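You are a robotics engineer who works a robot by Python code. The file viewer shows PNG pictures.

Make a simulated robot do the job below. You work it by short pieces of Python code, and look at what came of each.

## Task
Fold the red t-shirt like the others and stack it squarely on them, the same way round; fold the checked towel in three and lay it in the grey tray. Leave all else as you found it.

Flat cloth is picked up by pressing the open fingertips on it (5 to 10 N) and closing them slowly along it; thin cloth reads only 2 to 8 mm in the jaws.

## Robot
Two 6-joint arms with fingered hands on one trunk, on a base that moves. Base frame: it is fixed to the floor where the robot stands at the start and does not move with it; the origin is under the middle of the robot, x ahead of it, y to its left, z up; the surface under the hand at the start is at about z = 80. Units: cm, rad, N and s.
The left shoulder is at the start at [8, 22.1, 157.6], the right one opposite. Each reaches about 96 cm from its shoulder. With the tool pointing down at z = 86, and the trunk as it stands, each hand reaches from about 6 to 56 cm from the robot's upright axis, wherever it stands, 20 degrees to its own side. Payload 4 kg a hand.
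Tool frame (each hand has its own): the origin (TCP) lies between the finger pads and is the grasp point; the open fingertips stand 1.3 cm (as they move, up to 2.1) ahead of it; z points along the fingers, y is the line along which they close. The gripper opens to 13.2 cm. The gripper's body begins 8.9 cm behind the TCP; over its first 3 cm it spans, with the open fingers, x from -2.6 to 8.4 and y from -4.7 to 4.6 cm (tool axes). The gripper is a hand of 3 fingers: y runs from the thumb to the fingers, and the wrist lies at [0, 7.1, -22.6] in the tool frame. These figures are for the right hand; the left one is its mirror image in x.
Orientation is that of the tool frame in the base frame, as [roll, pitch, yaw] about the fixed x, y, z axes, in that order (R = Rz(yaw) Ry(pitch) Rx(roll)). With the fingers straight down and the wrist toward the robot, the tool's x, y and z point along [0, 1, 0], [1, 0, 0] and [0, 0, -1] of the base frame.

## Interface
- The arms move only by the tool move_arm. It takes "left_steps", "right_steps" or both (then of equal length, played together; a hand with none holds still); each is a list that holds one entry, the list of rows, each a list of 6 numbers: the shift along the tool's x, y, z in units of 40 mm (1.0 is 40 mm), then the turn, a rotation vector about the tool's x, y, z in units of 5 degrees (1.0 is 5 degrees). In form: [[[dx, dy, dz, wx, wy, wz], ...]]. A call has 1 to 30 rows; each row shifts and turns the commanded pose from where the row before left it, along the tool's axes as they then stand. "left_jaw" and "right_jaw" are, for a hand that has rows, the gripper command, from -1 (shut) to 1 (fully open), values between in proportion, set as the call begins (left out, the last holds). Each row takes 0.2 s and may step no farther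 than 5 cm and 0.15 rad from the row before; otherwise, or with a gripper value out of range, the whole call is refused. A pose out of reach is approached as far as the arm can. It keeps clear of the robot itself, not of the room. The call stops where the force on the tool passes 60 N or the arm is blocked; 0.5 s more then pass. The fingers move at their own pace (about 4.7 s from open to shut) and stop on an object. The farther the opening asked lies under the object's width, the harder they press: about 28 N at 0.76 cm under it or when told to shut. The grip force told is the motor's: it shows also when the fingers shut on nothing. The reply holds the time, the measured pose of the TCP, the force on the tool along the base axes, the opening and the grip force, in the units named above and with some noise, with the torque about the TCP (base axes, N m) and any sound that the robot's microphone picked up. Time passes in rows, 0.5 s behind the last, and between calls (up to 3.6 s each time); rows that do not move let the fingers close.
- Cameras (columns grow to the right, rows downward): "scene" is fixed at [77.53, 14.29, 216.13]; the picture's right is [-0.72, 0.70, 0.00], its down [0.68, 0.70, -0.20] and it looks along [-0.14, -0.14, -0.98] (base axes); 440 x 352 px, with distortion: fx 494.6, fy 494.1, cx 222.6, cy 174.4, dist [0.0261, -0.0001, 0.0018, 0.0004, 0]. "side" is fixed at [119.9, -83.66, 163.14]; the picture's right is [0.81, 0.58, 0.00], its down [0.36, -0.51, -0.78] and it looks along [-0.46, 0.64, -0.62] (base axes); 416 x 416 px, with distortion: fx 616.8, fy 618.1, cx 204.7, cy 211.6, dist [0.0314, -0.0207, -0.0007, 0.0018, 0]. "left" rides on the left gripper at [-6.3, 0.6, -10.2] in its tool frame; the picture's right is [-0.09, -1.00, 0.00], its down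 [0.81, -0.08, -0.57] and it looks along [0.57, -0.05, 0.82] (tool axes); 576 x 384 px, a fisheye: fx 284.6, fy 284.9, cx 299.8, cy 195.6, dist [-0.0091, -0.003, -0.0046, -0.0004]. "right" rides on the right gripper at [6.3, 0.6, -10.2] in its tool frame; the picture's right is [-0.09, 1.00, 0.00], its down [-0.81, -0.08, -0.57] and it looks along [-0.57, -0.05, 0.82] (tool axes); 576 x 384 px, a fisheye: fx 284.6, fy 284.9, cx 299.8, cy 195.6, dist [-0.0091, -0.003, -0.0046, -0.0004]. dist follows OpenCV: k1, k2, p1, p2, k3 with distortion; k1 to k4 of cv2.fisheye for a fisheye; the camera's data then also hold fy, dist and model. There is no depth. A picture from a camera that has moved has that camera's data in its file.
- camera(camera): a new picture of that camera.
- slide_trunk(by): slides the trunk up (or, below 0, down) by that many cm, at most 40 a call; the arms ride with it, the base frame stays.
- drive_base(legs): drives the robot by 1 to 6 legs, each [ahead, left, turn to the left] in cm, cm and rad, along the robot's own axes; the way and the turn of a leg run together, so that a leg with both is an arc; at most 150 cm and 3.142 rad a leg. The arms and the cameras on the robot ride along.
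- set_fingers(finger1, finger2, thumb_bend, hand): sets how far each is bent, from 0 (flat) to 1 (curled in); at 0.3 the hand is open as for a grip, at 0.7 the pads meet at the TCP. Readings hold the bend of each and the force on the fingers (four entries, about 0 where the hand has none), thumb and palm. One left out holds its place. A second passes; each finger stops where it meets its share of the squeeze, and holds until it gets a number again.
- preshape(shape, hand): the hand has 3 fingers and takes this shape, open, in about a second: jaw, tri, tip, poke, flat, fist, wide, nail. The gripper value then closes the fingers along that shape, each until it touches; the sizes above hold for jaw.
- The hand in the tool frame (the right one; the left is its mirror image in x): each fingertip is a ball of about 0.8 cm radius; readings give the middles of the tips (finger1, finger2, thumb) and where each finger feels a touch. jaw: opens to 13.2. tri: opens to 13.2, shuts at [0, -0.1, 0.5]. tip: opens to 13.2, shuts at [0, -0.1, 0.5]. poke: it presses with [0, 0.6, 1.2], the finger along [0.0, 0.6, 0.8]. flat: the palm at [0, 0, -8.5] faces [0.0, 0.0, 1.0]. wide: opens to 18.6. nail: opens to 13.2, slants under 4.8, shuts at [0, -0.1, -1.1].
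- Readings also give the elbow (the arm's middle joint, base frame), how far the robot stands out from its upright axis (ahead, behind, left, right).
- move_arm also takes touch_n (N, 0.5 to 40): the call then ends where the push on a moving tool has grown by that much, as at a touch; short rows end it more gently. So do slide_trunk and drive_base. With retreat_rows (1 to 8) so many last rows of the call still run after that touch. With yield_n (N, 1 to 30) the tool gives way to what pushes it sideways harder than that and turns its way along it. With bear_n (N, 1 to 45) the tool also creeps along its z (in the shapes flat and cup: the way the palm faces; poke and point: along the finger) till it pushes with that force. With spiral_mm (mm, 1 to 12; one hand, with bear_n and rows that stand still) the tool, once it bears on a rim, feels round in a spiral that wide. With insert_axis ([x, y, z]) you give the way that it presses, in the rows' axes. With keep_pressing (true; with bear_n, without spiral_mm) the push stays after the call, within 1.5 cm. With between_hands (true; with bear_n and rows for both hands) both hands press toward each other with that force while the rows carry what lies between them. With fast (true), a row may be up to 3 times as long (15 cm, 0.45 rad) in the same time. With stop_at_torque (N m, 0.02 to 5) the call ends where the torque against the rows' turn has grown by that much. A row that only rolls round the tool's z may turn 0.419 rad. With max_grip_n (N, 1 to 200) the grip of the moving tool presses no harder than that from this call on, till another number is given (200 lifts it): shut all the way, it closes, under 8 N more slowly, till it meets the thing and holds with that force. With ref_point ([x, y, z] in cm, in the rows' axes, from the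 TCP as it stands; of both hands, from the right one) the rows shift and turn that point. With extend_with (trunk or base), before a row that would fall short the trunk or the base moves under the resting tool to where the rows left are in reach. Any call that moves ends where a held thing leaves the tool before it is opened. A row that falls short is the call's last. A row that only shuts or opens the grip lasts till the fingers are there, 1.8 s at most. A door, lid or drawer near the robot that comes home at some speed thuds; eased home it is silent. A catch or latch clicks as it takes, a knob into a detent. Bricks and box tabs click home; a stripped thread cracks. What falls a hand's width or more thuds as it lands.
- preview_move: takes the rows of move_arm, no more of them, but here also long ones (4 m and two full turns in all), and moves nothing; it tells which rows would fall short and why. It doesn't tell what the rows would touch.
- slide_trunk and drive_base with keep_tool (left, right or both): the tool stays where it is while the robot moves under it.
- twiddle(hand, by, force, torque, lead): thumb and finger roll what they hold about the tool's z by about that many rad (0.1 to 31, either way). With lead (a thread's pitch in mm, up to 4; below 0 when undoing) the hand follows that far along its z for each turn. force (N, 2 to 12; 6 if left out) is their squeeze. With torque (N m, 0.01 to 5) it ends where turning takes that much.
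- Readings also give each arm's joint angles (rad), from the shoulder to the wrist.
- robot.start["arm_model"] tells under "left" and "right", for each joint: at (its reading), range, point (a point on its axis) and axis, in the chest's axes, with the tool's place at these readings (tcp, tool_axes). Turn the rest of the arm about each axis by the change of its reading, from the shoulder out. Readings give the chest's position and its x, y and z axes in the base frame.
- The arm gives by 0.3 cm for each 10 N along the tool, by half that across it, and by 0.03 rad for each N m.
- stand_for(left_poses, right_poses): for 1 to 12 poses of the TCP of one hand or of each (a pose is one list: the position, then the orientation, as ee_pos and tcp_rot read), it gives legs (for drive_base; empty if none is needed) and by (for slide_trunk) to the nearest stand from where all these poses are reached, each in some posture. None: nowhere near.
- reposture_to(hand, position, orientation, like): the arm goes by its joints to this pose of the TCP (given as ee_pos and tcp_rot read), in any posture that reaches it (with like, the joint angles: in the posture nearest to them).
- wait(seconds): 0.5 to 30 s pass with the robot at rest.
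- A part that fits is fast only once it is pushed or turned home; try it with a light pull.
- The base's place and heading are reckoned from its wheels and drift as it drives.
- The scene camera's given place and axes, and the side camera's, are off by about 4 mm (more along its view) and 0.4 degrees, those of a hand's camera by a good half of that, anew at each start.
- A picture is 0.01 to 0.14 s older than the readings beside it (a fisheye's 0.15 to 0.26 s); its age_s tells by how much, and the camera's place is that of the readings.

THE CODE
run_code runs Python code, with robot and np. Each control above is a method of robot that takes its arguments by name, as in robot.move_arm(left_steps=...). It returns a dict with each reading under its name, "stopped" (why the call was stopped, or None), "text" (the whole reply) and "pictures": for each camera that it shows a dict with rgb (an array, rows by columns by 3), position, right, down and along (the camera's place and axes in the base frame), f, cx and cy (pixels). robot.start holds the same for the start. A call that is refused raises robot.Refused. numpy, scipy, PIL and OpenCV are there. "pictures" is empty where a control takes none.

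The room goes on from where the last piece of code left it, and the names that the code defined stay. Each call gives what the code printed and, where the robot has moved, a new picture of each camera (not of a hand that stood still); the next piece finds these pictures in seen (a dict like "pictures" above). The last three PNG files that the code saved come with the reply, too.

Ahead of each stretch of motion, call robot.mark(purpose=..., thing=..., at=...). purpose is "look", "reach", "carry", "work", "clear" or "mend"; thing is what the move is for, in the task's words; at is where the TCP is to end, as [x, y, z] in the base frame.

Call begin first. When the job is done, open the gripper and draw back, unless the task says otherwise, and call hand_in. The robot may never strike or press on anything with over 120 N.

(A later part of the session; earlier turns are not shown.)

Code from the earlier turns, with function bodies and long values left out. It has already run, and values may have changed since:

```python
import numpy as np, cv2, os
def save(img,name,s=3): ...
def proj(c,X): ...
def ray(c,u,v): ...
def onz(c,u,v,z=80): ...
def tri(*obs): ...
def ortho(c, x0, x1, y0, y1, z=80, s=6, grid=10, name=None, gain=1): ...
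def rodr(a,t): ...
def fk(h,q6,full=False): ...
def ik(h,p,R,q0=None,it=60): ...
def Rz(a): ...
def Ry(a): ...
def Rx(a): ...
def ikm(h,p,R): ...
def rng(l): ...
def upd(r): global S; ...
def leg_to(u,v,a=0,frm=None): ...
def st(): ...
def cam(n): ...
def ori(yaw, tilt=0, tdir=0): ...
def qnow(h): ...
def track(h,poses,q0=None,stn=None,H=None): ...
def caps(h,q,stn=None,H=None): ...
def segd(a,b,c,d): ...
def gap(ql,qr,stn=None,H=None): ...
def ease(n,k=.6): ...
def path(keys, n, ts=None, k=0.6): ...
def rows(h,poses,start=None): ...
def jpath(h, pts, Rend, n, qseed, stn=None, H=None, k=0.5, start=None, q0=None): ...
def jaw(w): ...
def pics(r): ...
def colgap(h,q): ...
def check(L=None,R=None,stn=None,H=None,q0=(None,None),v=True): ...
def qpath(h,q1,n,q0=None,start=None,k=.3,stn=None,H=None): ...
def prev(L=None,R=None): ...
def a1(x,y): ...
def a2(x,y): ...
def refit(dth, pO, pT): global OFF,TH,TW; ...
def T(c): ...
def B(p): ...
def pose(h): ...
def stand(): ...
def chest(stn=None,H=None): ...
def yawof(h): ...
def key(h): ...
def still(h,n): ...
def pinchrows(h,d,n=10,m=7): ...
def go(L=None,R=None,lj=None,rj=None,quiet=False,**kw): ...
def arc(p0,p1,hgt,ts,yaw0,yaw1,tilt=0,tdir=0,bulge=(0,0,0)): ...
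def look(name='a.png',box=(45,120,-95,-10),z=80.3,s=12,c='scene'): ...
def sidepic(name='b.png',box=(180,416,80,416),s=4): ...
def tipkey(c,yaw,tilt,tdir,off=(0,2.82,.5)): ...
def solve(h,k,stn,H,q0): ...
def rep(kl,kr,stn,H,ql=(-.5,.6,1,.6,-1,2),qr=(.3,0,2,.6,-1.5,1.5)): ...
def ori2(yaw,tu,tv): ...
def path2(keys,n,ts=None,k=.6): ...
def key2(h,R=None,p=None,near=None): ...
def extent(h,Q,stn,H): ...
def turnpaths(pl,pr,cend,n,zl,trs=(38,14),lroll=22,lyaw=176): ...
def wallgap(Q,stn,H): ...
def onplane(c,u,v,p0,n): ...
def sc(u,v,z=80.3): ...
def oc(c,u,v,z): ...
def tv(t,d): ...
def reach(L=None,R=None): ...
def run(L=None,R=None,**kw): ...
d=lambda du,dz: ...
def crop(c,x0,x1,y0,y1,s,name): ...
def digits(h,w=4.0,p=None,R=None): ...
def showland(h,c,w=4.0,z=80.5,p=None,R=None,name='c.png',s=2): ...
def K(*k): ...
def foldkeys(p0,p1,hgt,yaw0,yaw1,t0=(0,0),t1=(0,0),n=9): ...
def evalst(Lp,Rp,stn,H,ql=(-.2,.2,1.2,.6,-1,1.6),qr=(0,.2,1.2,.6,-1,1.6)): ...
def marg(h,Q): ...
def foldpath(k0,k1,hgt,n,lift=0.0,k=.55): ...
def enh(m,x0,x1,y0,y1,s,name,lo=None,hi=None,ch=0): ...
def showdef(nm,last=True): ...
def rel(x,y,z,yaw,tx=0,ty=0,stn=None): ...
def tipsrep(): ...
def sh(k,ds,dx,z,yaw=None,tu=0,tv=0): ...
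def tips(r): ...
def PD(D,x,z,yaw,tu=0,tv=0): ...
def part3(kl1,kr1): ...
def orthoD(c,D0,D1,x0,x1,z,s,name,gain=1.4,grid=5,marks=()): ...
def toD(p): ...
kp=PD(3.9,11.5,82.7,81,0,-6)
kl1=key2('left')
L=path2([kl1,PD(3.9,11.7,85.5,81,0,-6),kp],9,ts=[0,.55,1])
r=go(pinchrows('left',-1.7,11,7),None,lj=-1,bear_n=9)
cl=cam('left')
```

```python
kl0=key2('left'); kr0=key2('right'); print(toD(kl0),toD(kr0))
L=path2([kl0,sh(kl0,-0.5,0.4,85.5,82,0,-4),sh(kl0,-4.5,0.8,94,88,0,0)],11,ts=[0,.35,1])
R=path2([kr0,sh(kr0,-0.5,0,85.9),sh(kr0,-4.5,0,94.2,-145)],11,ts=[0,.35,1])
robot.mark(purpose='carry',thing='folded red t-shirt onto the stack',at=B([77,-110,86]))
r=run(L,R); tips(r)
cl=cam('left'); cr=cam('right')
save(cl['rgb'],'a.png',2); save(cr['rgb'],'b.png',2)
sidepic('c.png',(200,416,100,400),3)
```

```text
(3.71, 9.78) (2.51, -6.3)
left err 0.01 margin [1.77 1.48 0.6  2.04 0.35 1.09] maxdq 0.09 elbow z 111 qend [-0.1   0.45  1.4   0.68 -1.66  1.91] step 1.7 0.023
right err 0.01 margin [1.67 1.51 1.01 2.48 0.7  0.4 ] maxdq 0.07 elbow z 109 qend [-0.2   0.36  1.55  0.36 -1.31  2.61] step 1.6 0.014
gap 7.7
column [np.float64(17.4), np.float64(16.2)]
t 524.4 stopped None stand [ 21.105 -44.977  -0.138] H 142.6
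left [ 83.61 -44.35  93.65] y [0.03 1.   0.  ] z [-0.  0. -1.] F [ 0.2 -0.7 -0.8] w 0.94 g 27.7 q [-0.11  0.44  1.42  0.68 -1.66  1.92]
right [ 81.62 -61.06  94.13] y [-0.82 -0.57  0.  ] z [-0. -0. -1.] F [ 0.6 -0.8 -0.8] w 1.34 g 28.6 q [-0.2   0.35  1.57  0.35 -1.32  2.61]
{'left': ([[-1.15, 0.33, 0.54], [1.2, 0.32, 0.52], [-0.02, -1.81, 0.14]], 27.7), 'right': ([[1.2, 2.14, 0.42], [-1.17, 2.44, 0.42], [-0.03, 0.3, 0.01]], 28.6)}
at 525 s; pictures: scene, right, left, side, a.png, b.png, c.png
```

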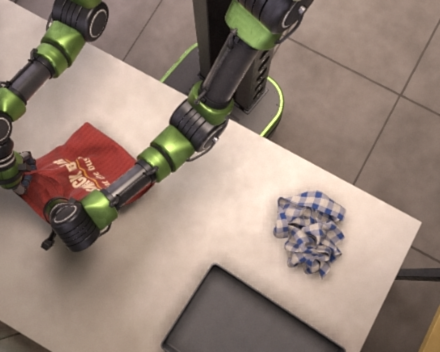

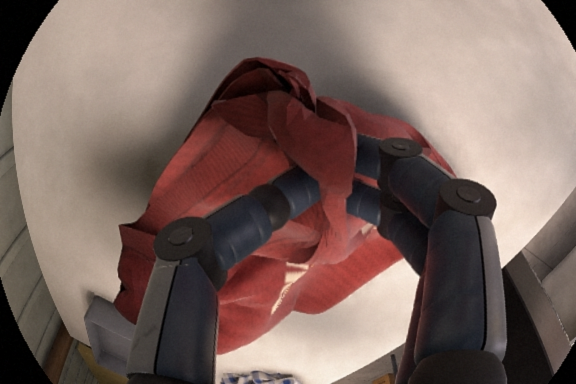

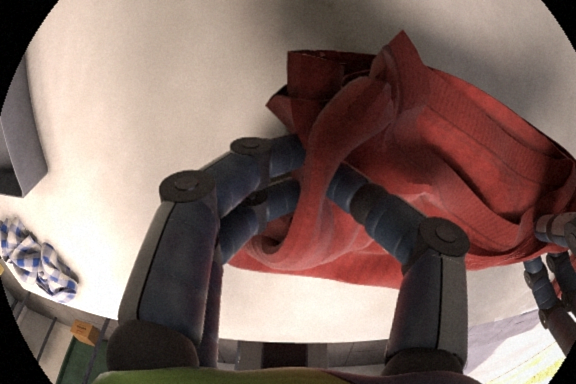

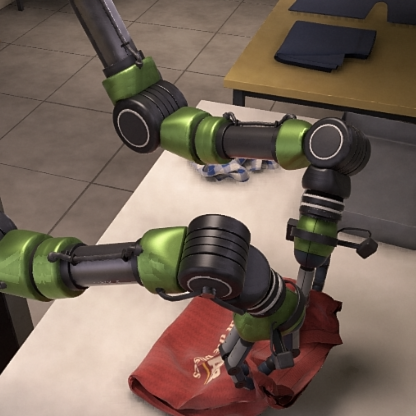

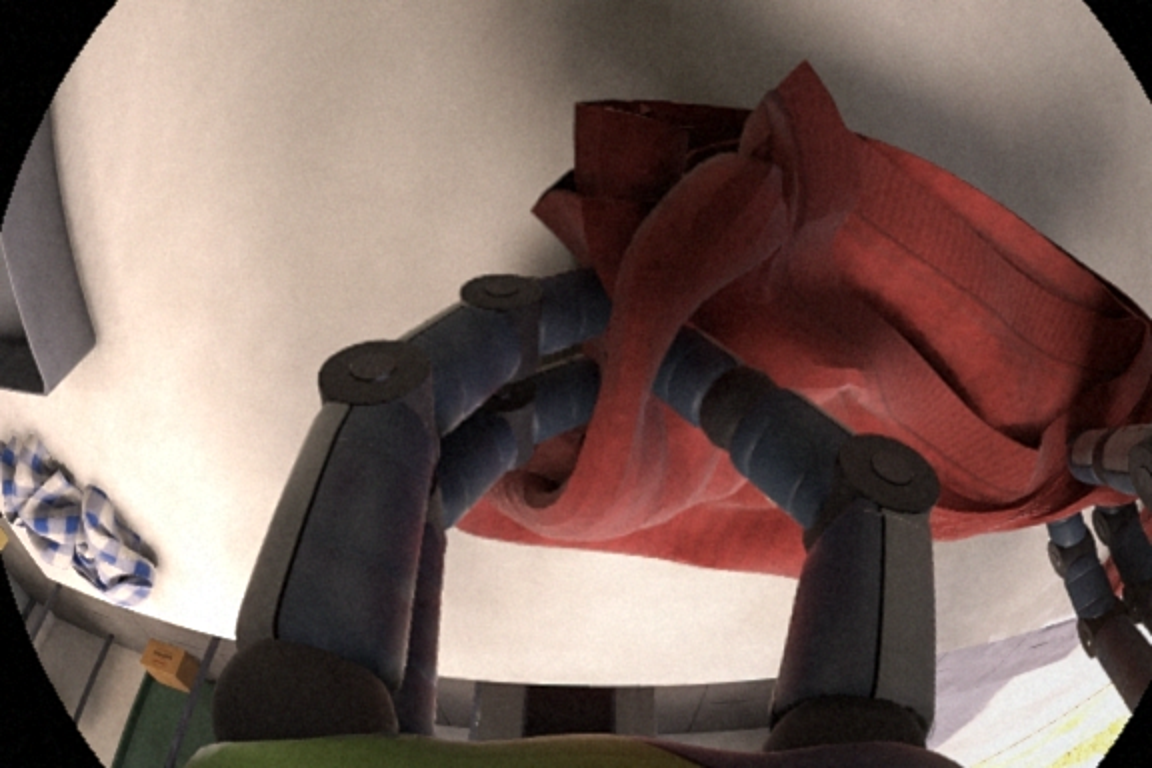

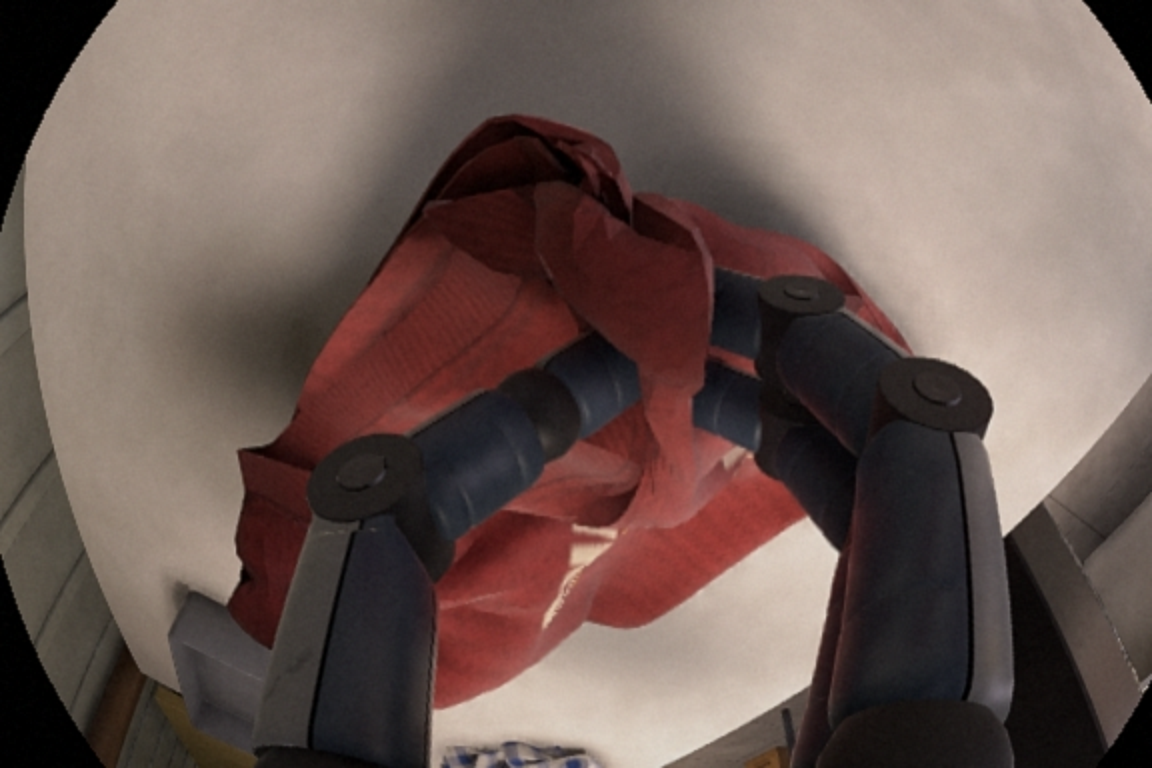

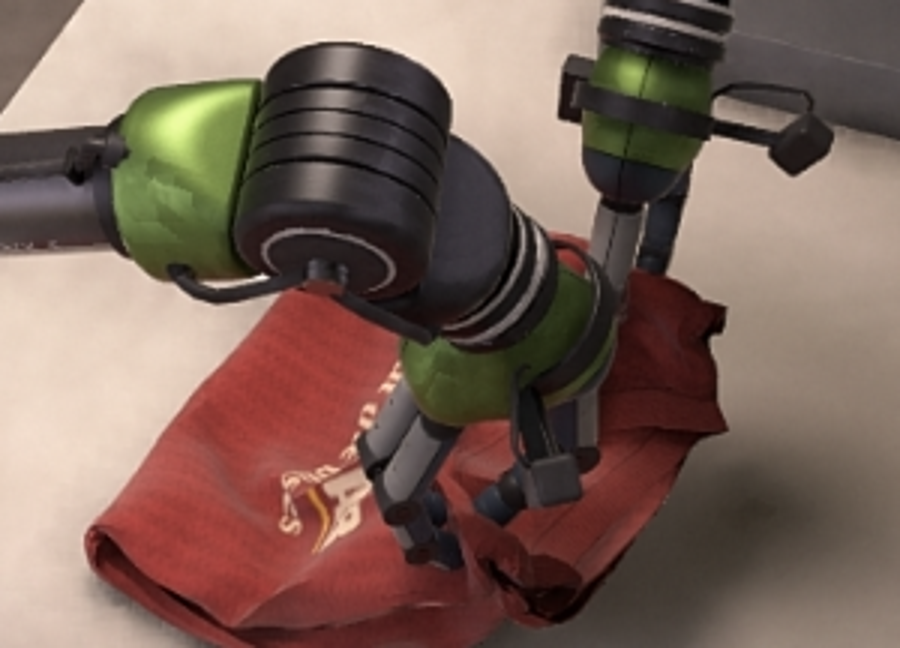

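```python
csc=cam('scene')
print('fold corners when flat',toD(onz(csc,85,121,81.5)),toD(onz(csc,155,176,81.5)))
for su,H in ((12,153),(15,156),(17,157),(15,153)):
  for yl in (100,115):
    stn=(su,-117.5,np.radians(2))
    KL=[rel(x-su,8.3,z,yl,t,0,stn) for x,z,t in ((50,113,0),(57,106,0),(66,97,4),(76,87,8),(80,87,8))]
    KR=[rel(x-su+1,-8.3,z,-135,t,0,stn) for x,z,t in ((50,113,0),(57,106,0),(66,97,4),(76,87,8),(80,87,8))]
    eL,eR,g_,cg,QL,QR=evalst([K(*k) for k in KL],[K(*k) for k in KR],stn,H)
    print(su,H,yl,'err %.1f %.1f gap %.1f col %.1f'%(eL,eR,g_,cg),[round(marg('left',q[None]),2) for q in QL],[round(marg('right',q[None]),2) for q in QR],wallgap(QR,stn,H))
```

```text
fold corners when flat (27.52, -12.46) (28.74, 13.29)
12 153 100 err 0.0 0.0 gap 7.4 col 11.3 [np.float64(0.11), np.float64(0.27), np.float64(0.55), np.float64(0.85), np.float64(0.51)] [np.float64(0.14), np.float64(0.32), np.float64(0.5), np.float64(0.81), np.float64(0.72)] 9.6
12 153 115 err 0.0 0.0 gap 7.4 col 11.3 [np.float64(0.16), np.float64(0.41), np.float64(0.71), np.float64(0.94), np.float64(0.66)] [np.float64(0.14), np.float64(0.32), np.float64(0.5), np.float64(0.81), np.float64(0.72)] 9.6
15 156 100 err 0.0 0.0 gap 7.4 col 9.1 [np.float64(0.18), np.float64(0.35), np.float64(0.61), np.float64(0.87), np.float64(0.57)] [np.float64(0.12), np.float64(0.33), np.float64(0.52), np.float64(0.85), np.float64(0.74)] 7.7
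15 156 115 err 0.0 0.0 gap 7.4 col 9.0 [np.float64(0.14), np.float64(0.45), np.float64(0.77), np.float64(0.95), np.float64(0.7)] [np.float64(0.12), np.float64(0.33), np.float64(0.52), np.float64(0.85), np.float64(0.74)] 7.7
17 157 100 err 0.0 0.0 gap 7.4 col 8.5 [np.float64(0.15), np.float64(0.38), np.float64(0.63), np.float64(0.92), np.float64(0.67)] [np.float64(0.1), np.float64(0.32), np.float64(0.51), np.float64(0.85), np.float64(0.81)] 6.4
17 157 115 err 0.0 0.0 gap 7.4 col 8.3 [np.float64(0.12), np.float64(0.43), np.float64(0.8), np.float64(0.99), np.float64(0.77)] [np.float64(0.1), np.float64(0.32), np.float64(0.51), np.float64(0.85), np.float64(0.81)] 6.4
15 153 100 err 0.0 0.0 gap 7.4 col 9.9 [np.float64(0.12), np.float64(0.28), np.float64(0.54), np.float64(0.88), np.float64(0.79)] [np.float64(0.07), np.float64(0.3), np.float64(0.48), np.float64(0.76), np.float64(0.83)] 8.5
15 153 115 err 0.0 0.0 gap 7.4 col 9.9 [np.float64(0.08), np.float64(0.39), np.float64(0.7), np.float64(1.05), np.float64(0.88)] [np.float64(0.07), np.float64(0.3), np.float64(0.48), np.float64(0.76), np.float64(0.83)] 8.5
at 525 s; pictures: none, as the robot has not moved
```

```python
kl1=key2('left'); kr1=key2('right')
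L=path2([kl1,sh(kl1,-6.5,0,102.6,95)],8); R=path2([kr1,sh(kr1,-6.5,0,102.8,-143)],8)
r=run(L,R,quiet=True)
r=upd(robot.slide_trunk(by=10.6)); st(); tips(r)
sidepic('c.png',(60,416,60,400),3)
look('a.png',(45,105,-80,-25),82,10,c='scene')
```

```text
left err 0.01 margin [1.75 1.49 0.72 2.18 0.17 0.79] maxdq 0.07 elbow z 109 qend [-0.11  0.34  1.84  0.68 -1.84  2.22] step 1.8 0.02
right err 0.01 margin [1.63 1.45 0.64 2.51 0.41 0.29] maxdq 0.06 elbow z 108 qend [-0.23  0.29  1.92  0.34 -1.59  2.71] step 1.8 0.006
gap 7.6
column [np.float64(16.2), np.float64(15.5)]
t 528.6 stopped None stand [ 21.105 -44.977  -0.138] H 153.18
left [ 77.15 -42.97 113.15] y [-0.09  1.   -0.  ] z [ 0. -0. -1.] F [-0.6 -0.2 -0.5] w 0.92 g 28.4 q [-0.11  0.33  1.87  0.68 -1.84  2.22]
right [ 75.27 -59.82 113.4 ] y [-0.8 -0.6  0. ] z [-0.  0. -1.] F [ 0.1  0.2 -1.4] w 1.33 g 27.9 q [-0.23  0.29  1.94  0.35 -1.6   2.72]
{'left': ([[-1.15, 0.33, 0.54], [1.2, 0.32, 0.52], [-0.02, -1.81, 0.14]], 28.4), 'right': ([[1.2, 2.14, 0.42], [-1.17, 2.44, 0.42], [-0.03, 0.3, 0.01]], 27.9)}
at 530 s; pictures: scene, right, left, side, c.png, a.png
```

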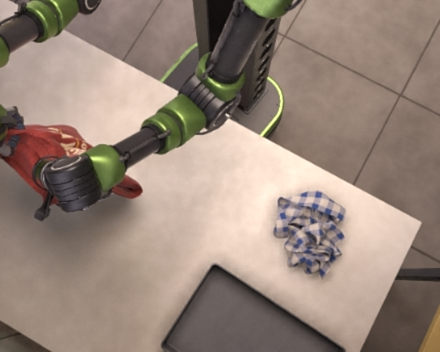

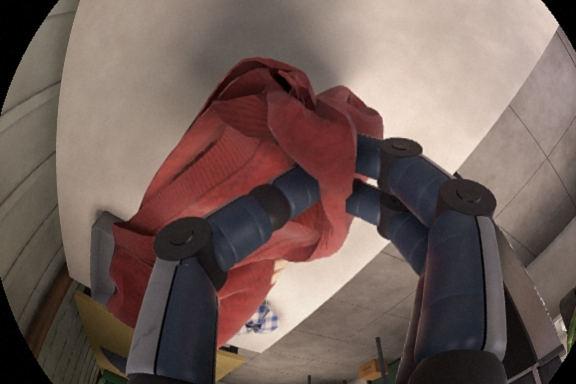

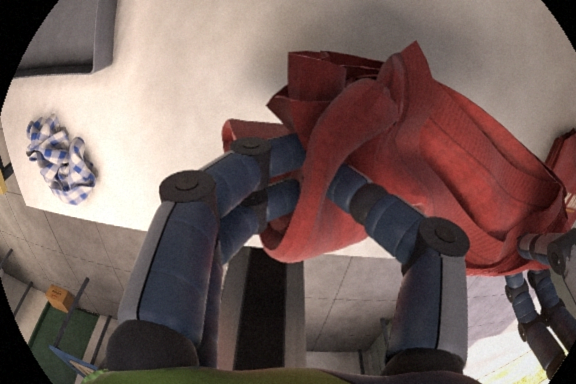

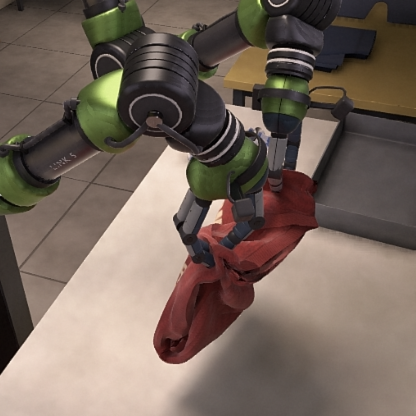

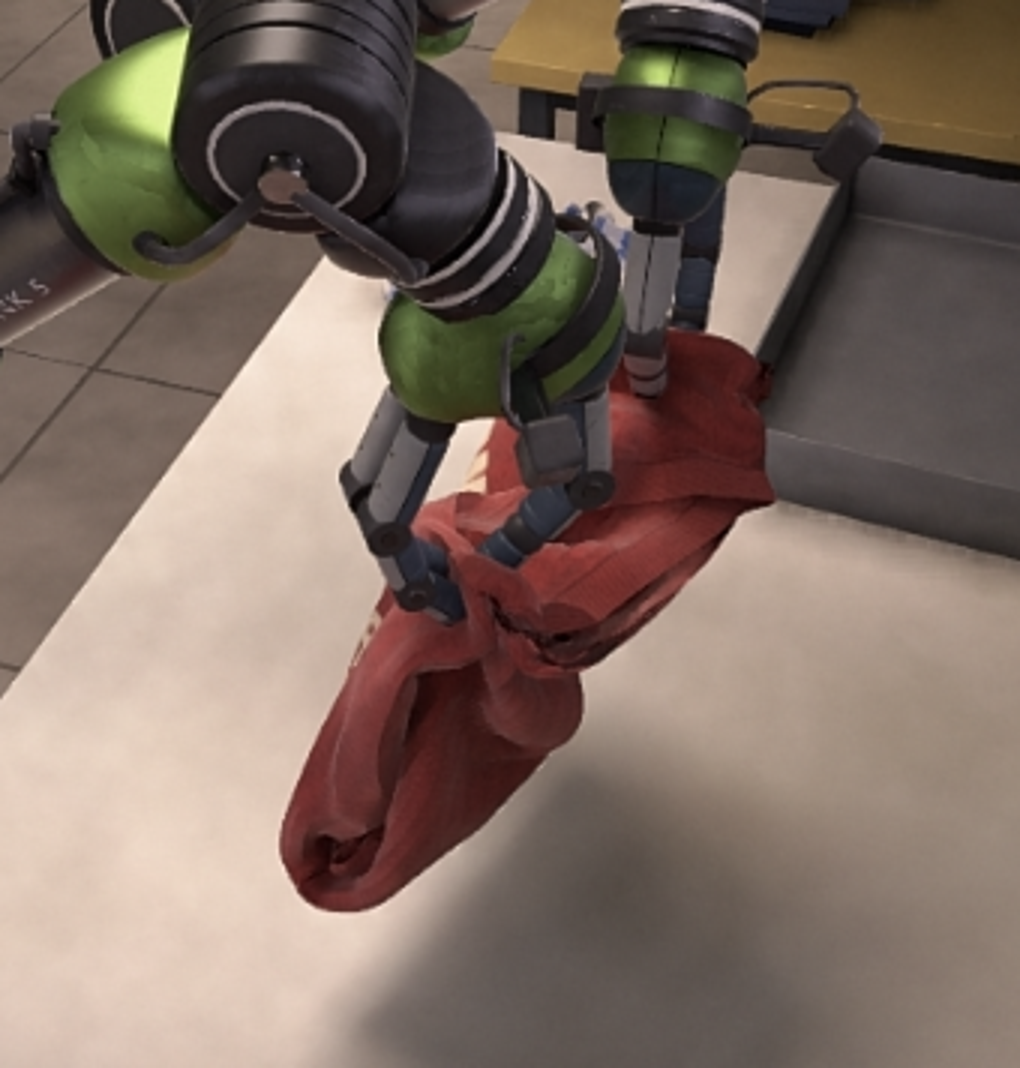

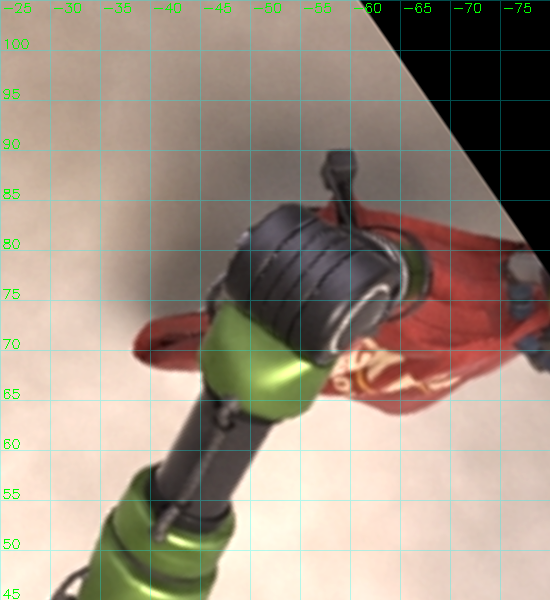

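```python
cl=cam('left'); cr=cam('right'); cs=cam('side'); csc=cam('scene')
print('left bottom',tri((csc,141,191),(cl,224,126)), 'right bottom',tri((cs,172,358),(cr,350,92)),tri((cs,160,345),(cr,380,120)))
print([onz(cs,173,363,z).round(1) for z in (85,87,89)])
r=upd(robot.drive_base(legs=[leg_to(12,-86,np.radians(2))])); print(r['stopped']); st(); tips(r)
cl=cam('left'); cr=cam('right')
save(cl['rgb'],'a.png',2); save(cr['rgb'],'b.png',2)
ortho(cr,35,90,-140,-90,83.3,16,5,'c.png',1.3)
```

```text
left bottom (array([ 70.77, -35.7 ,  93.78]), array([0.35, 0.35])) right bottom (array([ 68.51, -61.13,  89.85]), array([0.47, 0.47])) (array([ 65.45, -60.79,  92.15]), array([0.77, 0.77]))
[array([ 67. , -58.4,  85. ]), array([ 67.6, -59.8,  87. ]), array([ 68.2, -61.2,  89. ])]
None
t 532.8 stopped None stand [ 12.307 -86.312   0.044] H 153.14
left [ 66.88 -74.27 113.24] y [-0.27  0.96 -0.  ] z [ 0. -0. -1.] F [-0.1 -0.7  0. ] w 0.92 g 28.2 q [-0.11  0.33  1.87  0.68 -1.84  2.22]
right [ 68.13 -91.2  113.44] y [-0.68 -0.74 -0.  ] z [-0.  0. -1.] F [-0.1 -0.1 -0.3] w 1.33 g 28.1 q [-0.23  0.29  1.94  0.35 -1.6   2.72]
{'left': ([[-1.15, 0.33, 0.54], [1.2, 0.32, 0.52], [-0.02, -1.81, 0.14]], 28.2), 'right': ([[1.2, 2.14, 0.42], [-1.17, 2.44, 0.42], [-0.03, 0.3, 0.01]], 28.1)}
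at 534 s; pictures: scene, right, left, side, a.png, b.png, c.png
```

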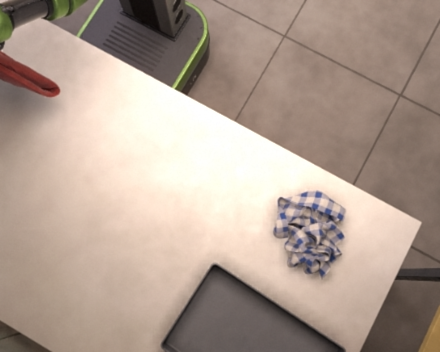

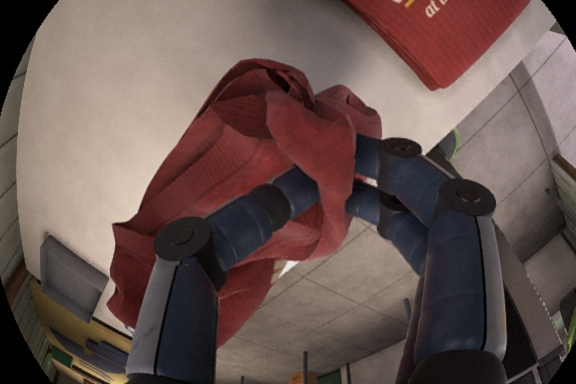

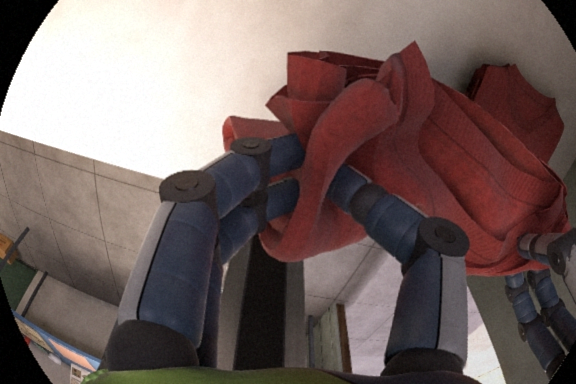

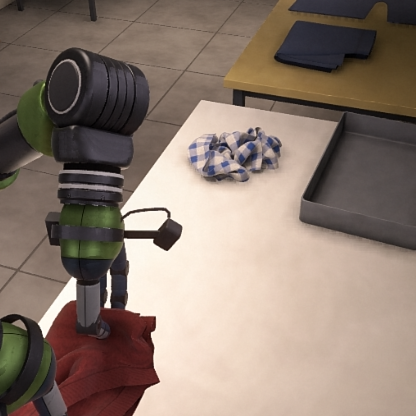

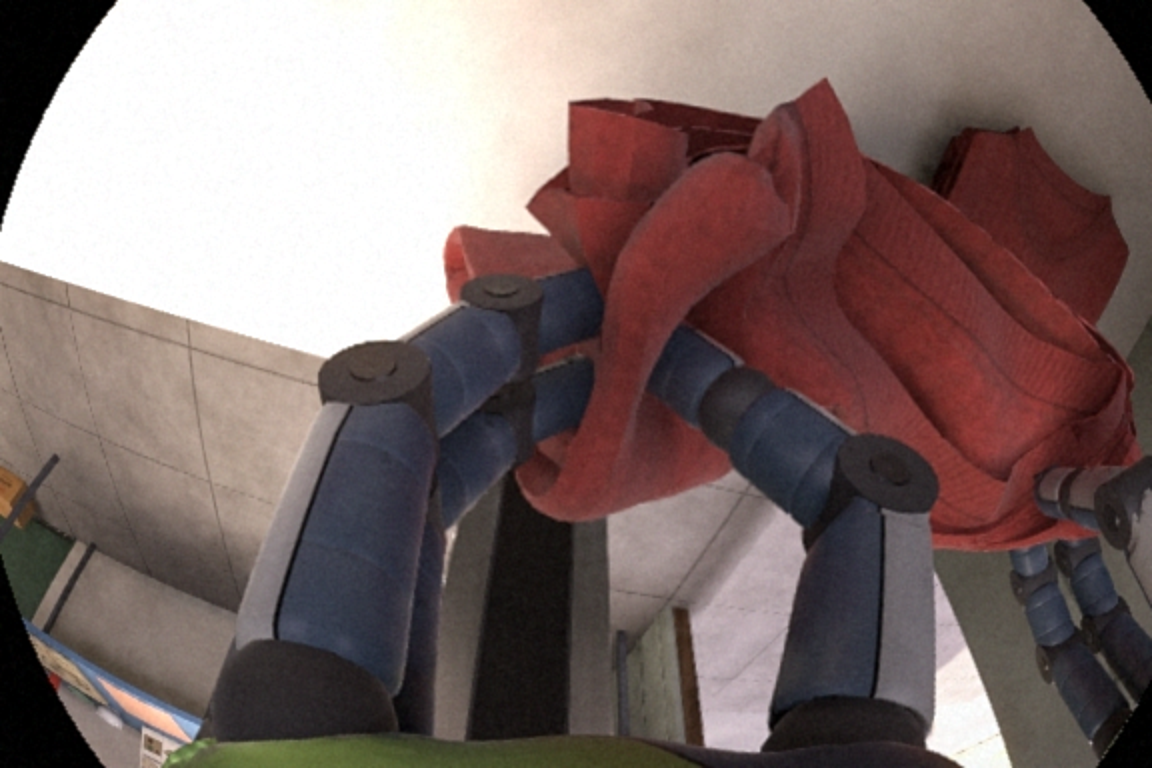

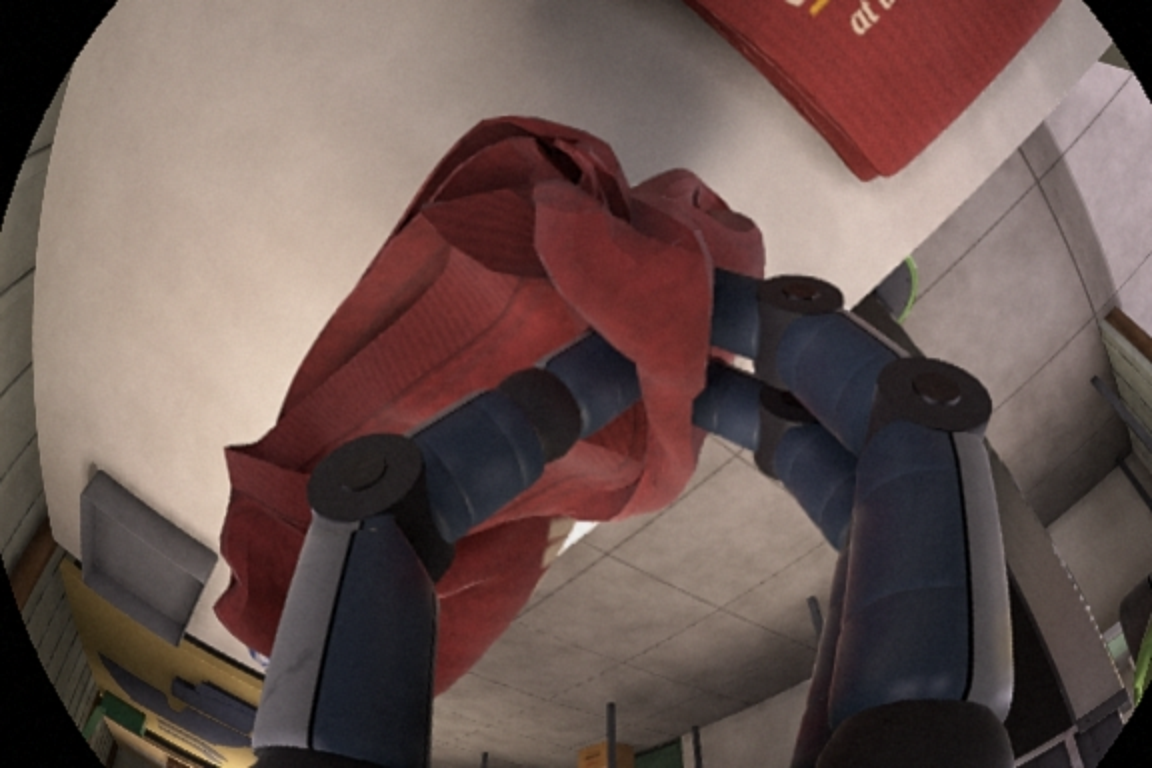

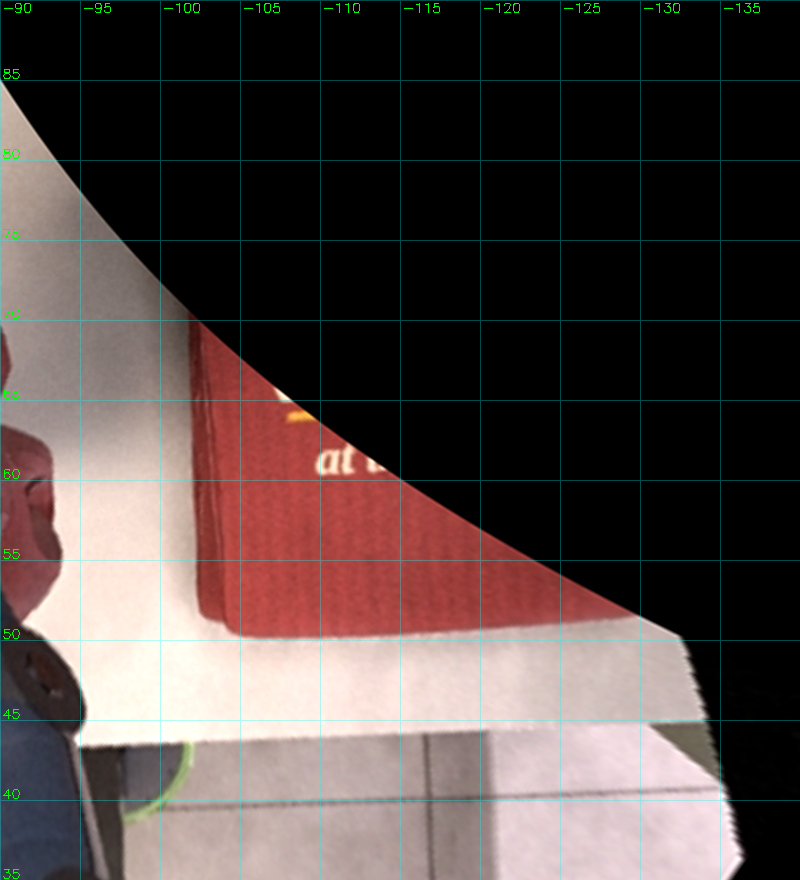

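```python
crop(cr,330,576,0,170,4,'a.png'); crop(cl,450,576,45,180,7,'b.png')
print('table edge',[onz(cr,*p,80).round(1) for p in [(430,149),(470,113),(510,76),(549,32)]])
ortho(cl,55,100,-140,-90,83.3,16,5,'c.png',1.6)
print(cr['position'] if 'position' in cr else cr.keys())
```

```text
table edge [array([ 41.1, -96.4,  80. ]), array([  41.2, -106.7,   80. ]), array([  41.2, -118.2,   80. ]), array([  42. , -133.3,   80. ])]
[ 72.47630812 -95.85487332 123.6       ]
at 534 s; pictures: a.png, b.png, c.png
```

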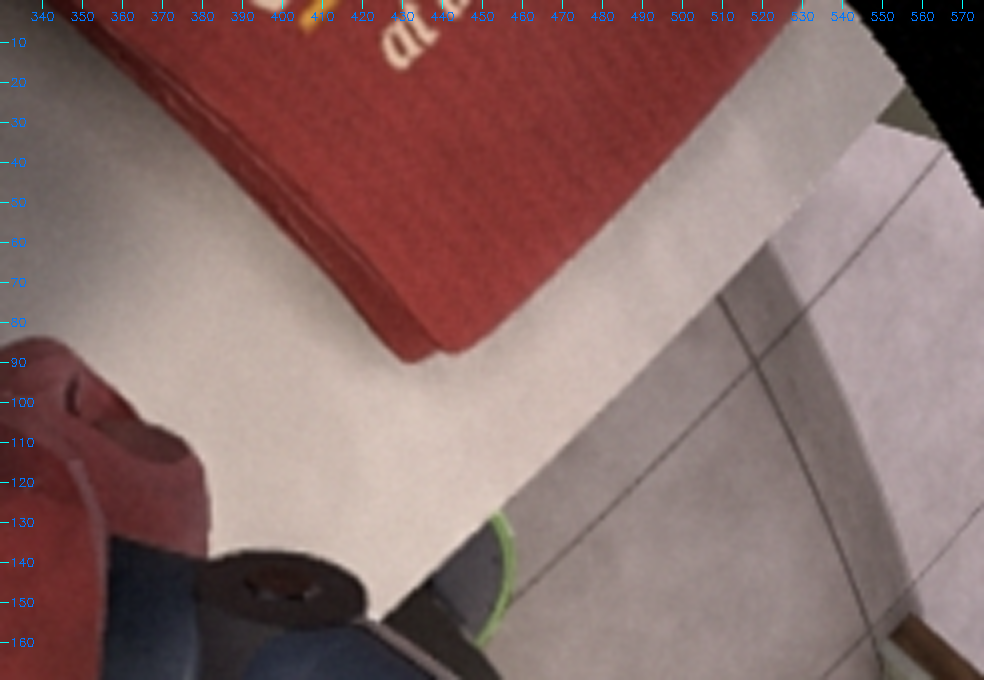

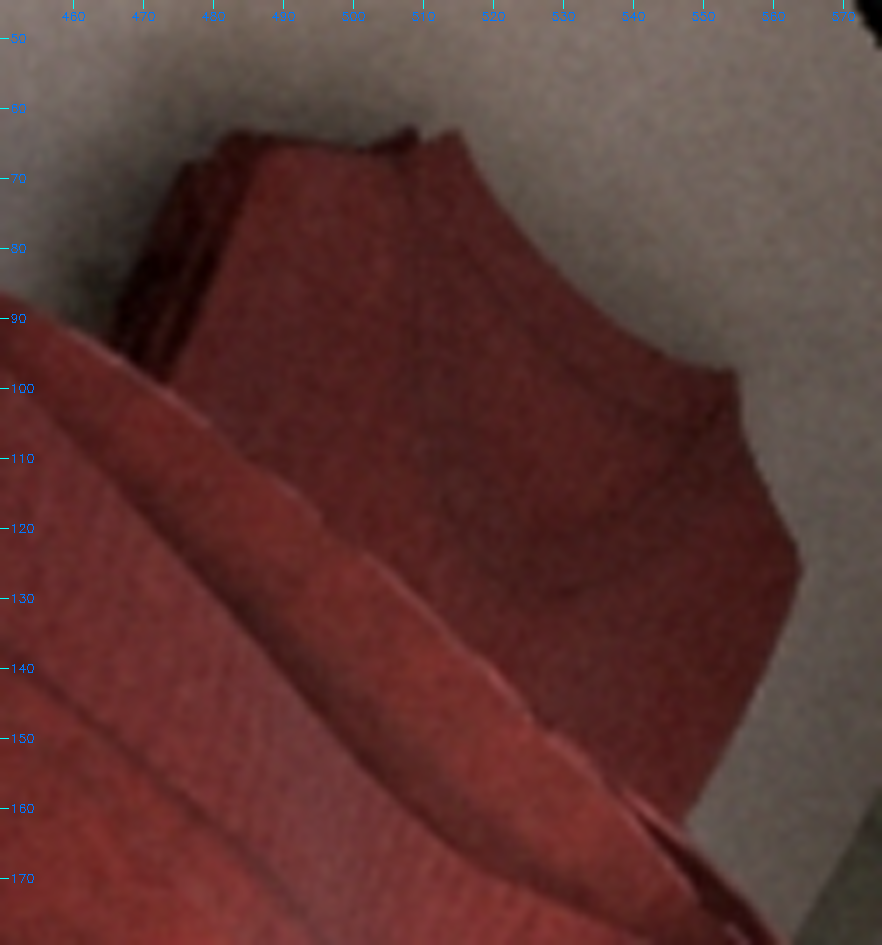

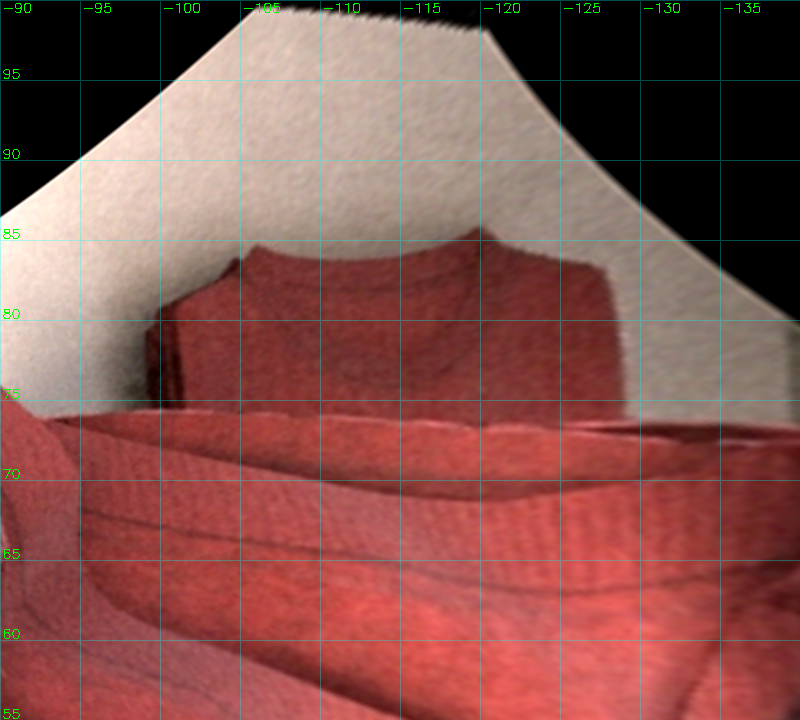

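```python
ang=np.radians(4.0); e_=np.array([np.cos(ang),np.sin(ang)]); n_=np.array([-np.sin(ang),np.cos(ang)]); Hc=np.array([50.75,-117.2])   # near edge centre; D<0 is over the stack
stS=(13.5,-116.5,ang)
print([round(a,1) for a in PD(-8.3,9.6,109.5,102)],[round(a,1) for a in PD(-9.1,-7.3,109.7,-132)])
L_=[K(*PD(-8.3,9.6,109.5,104)),K(*PD(-25.4,9.6,86.3,104,3))]; R_=[K(*PD(-9.1,-7.3,109.7,-132)),K(*PD(-26.2,-7.3,86.5,-134,3))]
eL,eR,g_,cg,QL,QR=evalst(L_,R_,stS,153.1); print(eL,eR,g_,cg,marg('left',QL),marg('right',QR),wallgap(QR,stS,153.1))
assert wallgap(QR,stS,153.1)>5
r=upd(robot.drive_base(legs=[leg_to(*stS)])); print(r['stopped']); st()
L=path2([key2('left'),PD(-8.3,9.6,110.5,104)],9); R=path2([key2('right'),PD(-9.1,-7.3,110.7,-132)],9)
r=run(L,R); tips(r)
cl=cam('left'); cr=cam('right')
save(cl['rgb'],'a.png',2); save(cr['rgb'],'b.png',2)
```

```text
[np.float64(58.4), np.float64(-107.0), 109.5, 102, np.float64(0.0), np.float64(0.0)] [np.float64(60.3), np.float64(-123.8), 109.7, -132, np.float64(0.0), np.float64(0.0)]
0.0028557522360662764 0.004761021128808059 7.719811159058256 12.53683592319399 0.22293130381863913 0.32010465167244684 11.2
None
t 536.3 stopped None stand [  13.475 -116.063    0.08 ] H 153.14
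left [  67.73 -102.14  113.23] y [-0.3   0.95 -0.  ] z [ 0. -0. -1.] F [-0.5 -0.4 -0.3] w 0.92 g 27.8 q [-0.11  0.33  1.87  0.68 -1.84  2.22]
right [  69.6  -119.01  113.44] y [-0.65 -0.76 -0.  ] z [-0.    0.01 -1.  ] F [ 0.2 -0.7 -0.3] w 1.33 g 27.7 q [-0.23  0.29  1.94  0.35 -1.6   2.72]
left err 0.02 margin [1.62 1.26 0.48 2.18 0.17 0.74] maxdq 0.04 elbow z 116 qend [-0.25  0.1   2.08  0.65 -1.81  2.26] step 1.6 0.009
right err 0.02 margin [1.64 1.16 0.36 2.51 0.4  0.29] maxdq 0.04 elbow z 116 qend [-0.19  0.01  2.21  0.35 -1.6   2.7 ] step 1.6 0.004
gap 7.7
column [np.float64(13.5), np.float64(12.8)]
t 538.9 stopped None stand [  13.478 -116.054    0.082] H 153.14
left [  58.33 -106.93  110.52] y [-0.24  0.97 -0.  ] z [ 0.  0. -1.] F [ 0.  -0.5 -0.3] w 0.92 g 27.6 q [-0.25  0.1   2.1   0.65 -1.81  2.27]
right [  60.35 -123.72  110.71] y [-0.66 -0.75 -0.  ] z [ 0. -0. -1.] F [ 0.8 -0.2 -0.2] w 1.33 g 27.9 q [-0.19  0.    2.22  0.36 -1.6   2.69]
{'left': ([[-1.15, 0.33, 0.54], [1.2, 0.32, 0.52], [-0.02, -1.81, 0.14]], 27.6), 'right': ([[1.2, 2.14, 0.42], [-1.17, 2.44, 0.42], [-0.03, 0.3, 0.01]], 27.9)}
at 539 s; pictures: scene, right, left, side, a.png, b.png
```

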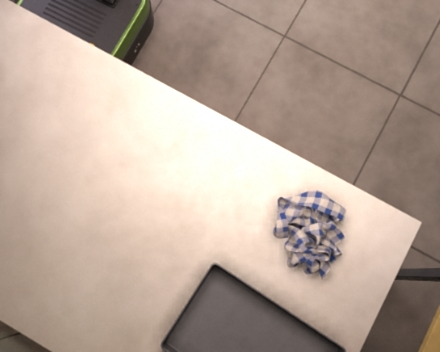

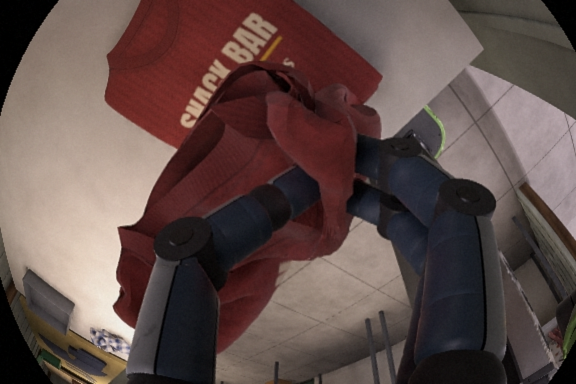

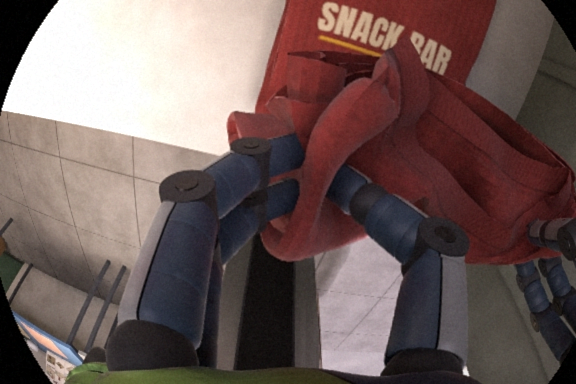

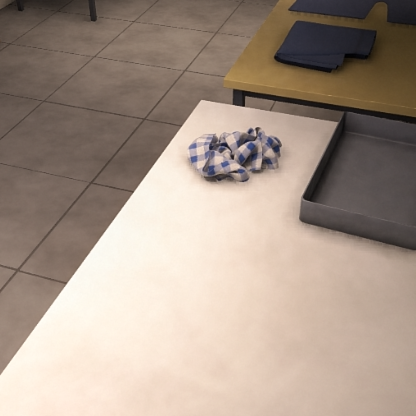

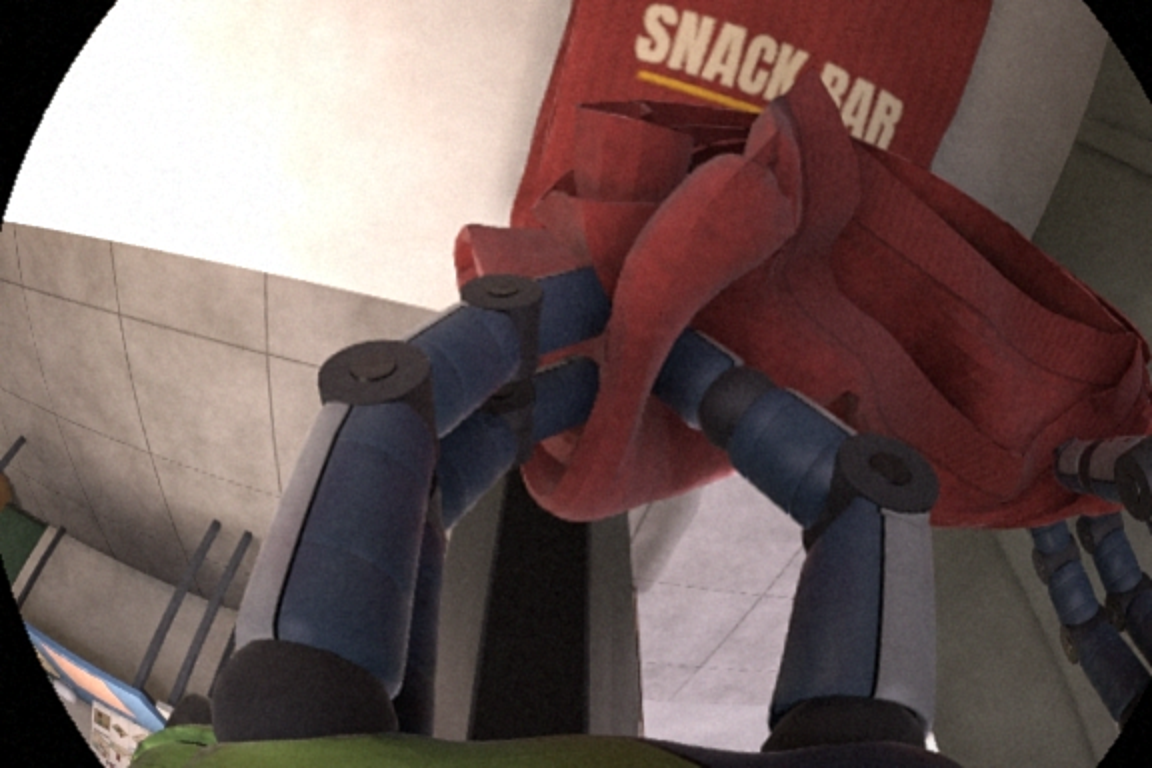

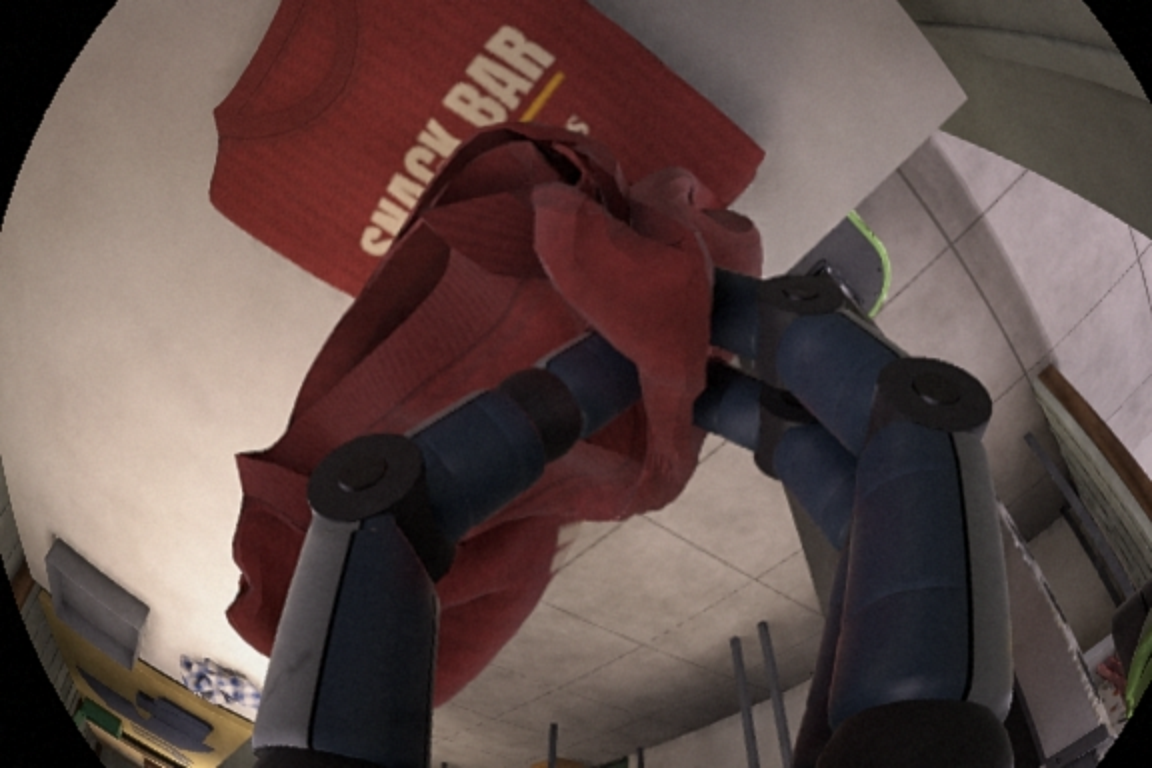

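```python
orthoD(cr,-42,8,-22,22,83.3,18,'a.png',1.6)
orthoD(cl,-42,8,-22,22,83.3,18,'b.png',1.4)
for z in (85,87,89,91): print(z,'L',toD(onz(cl,229,124,z)),toD(onz(cl,233,113,z)),'R',toD(onz(cr,340,85,z)),toD(onz(cr,372,110,z)))
print('stack R corner',toD(onz(cr,382,76,83)),'L side',toD(onz(cl,257,105,81.5)),toD(onz(cl,286,2,81.5)),'tips',toD(onz(cr,107,55,83.3)),'Lshoulder',toD(onz(cr,105,98,83.3)))
```

```text
85 L (0.75, 17.16) (-0.94, 16.87) R (-4.14, -9.08) (1.39, -9.4)
87 L (-0.11, 16.83) (-1.7, 16.56) R (-4.64, -9.25) (0.59, -9.55)
89 L (-0.96, 16.51) (-2.46, 16.25) R (-5.14, -9.41) (-0.22, -9.7)
91 L (-1.82, 16.18) (-3.22, 15.95) R (-5.64, -9.58) (-1.03, -9.85)
stack R corner (-0.22, -13.77) L side (-1.59, 14.19) (-16.76, 13.81) tips (-34.83, 6.59) Lshoulder (-32.11, 13.08)
at 539 s; pictures: a.png, b.png
```

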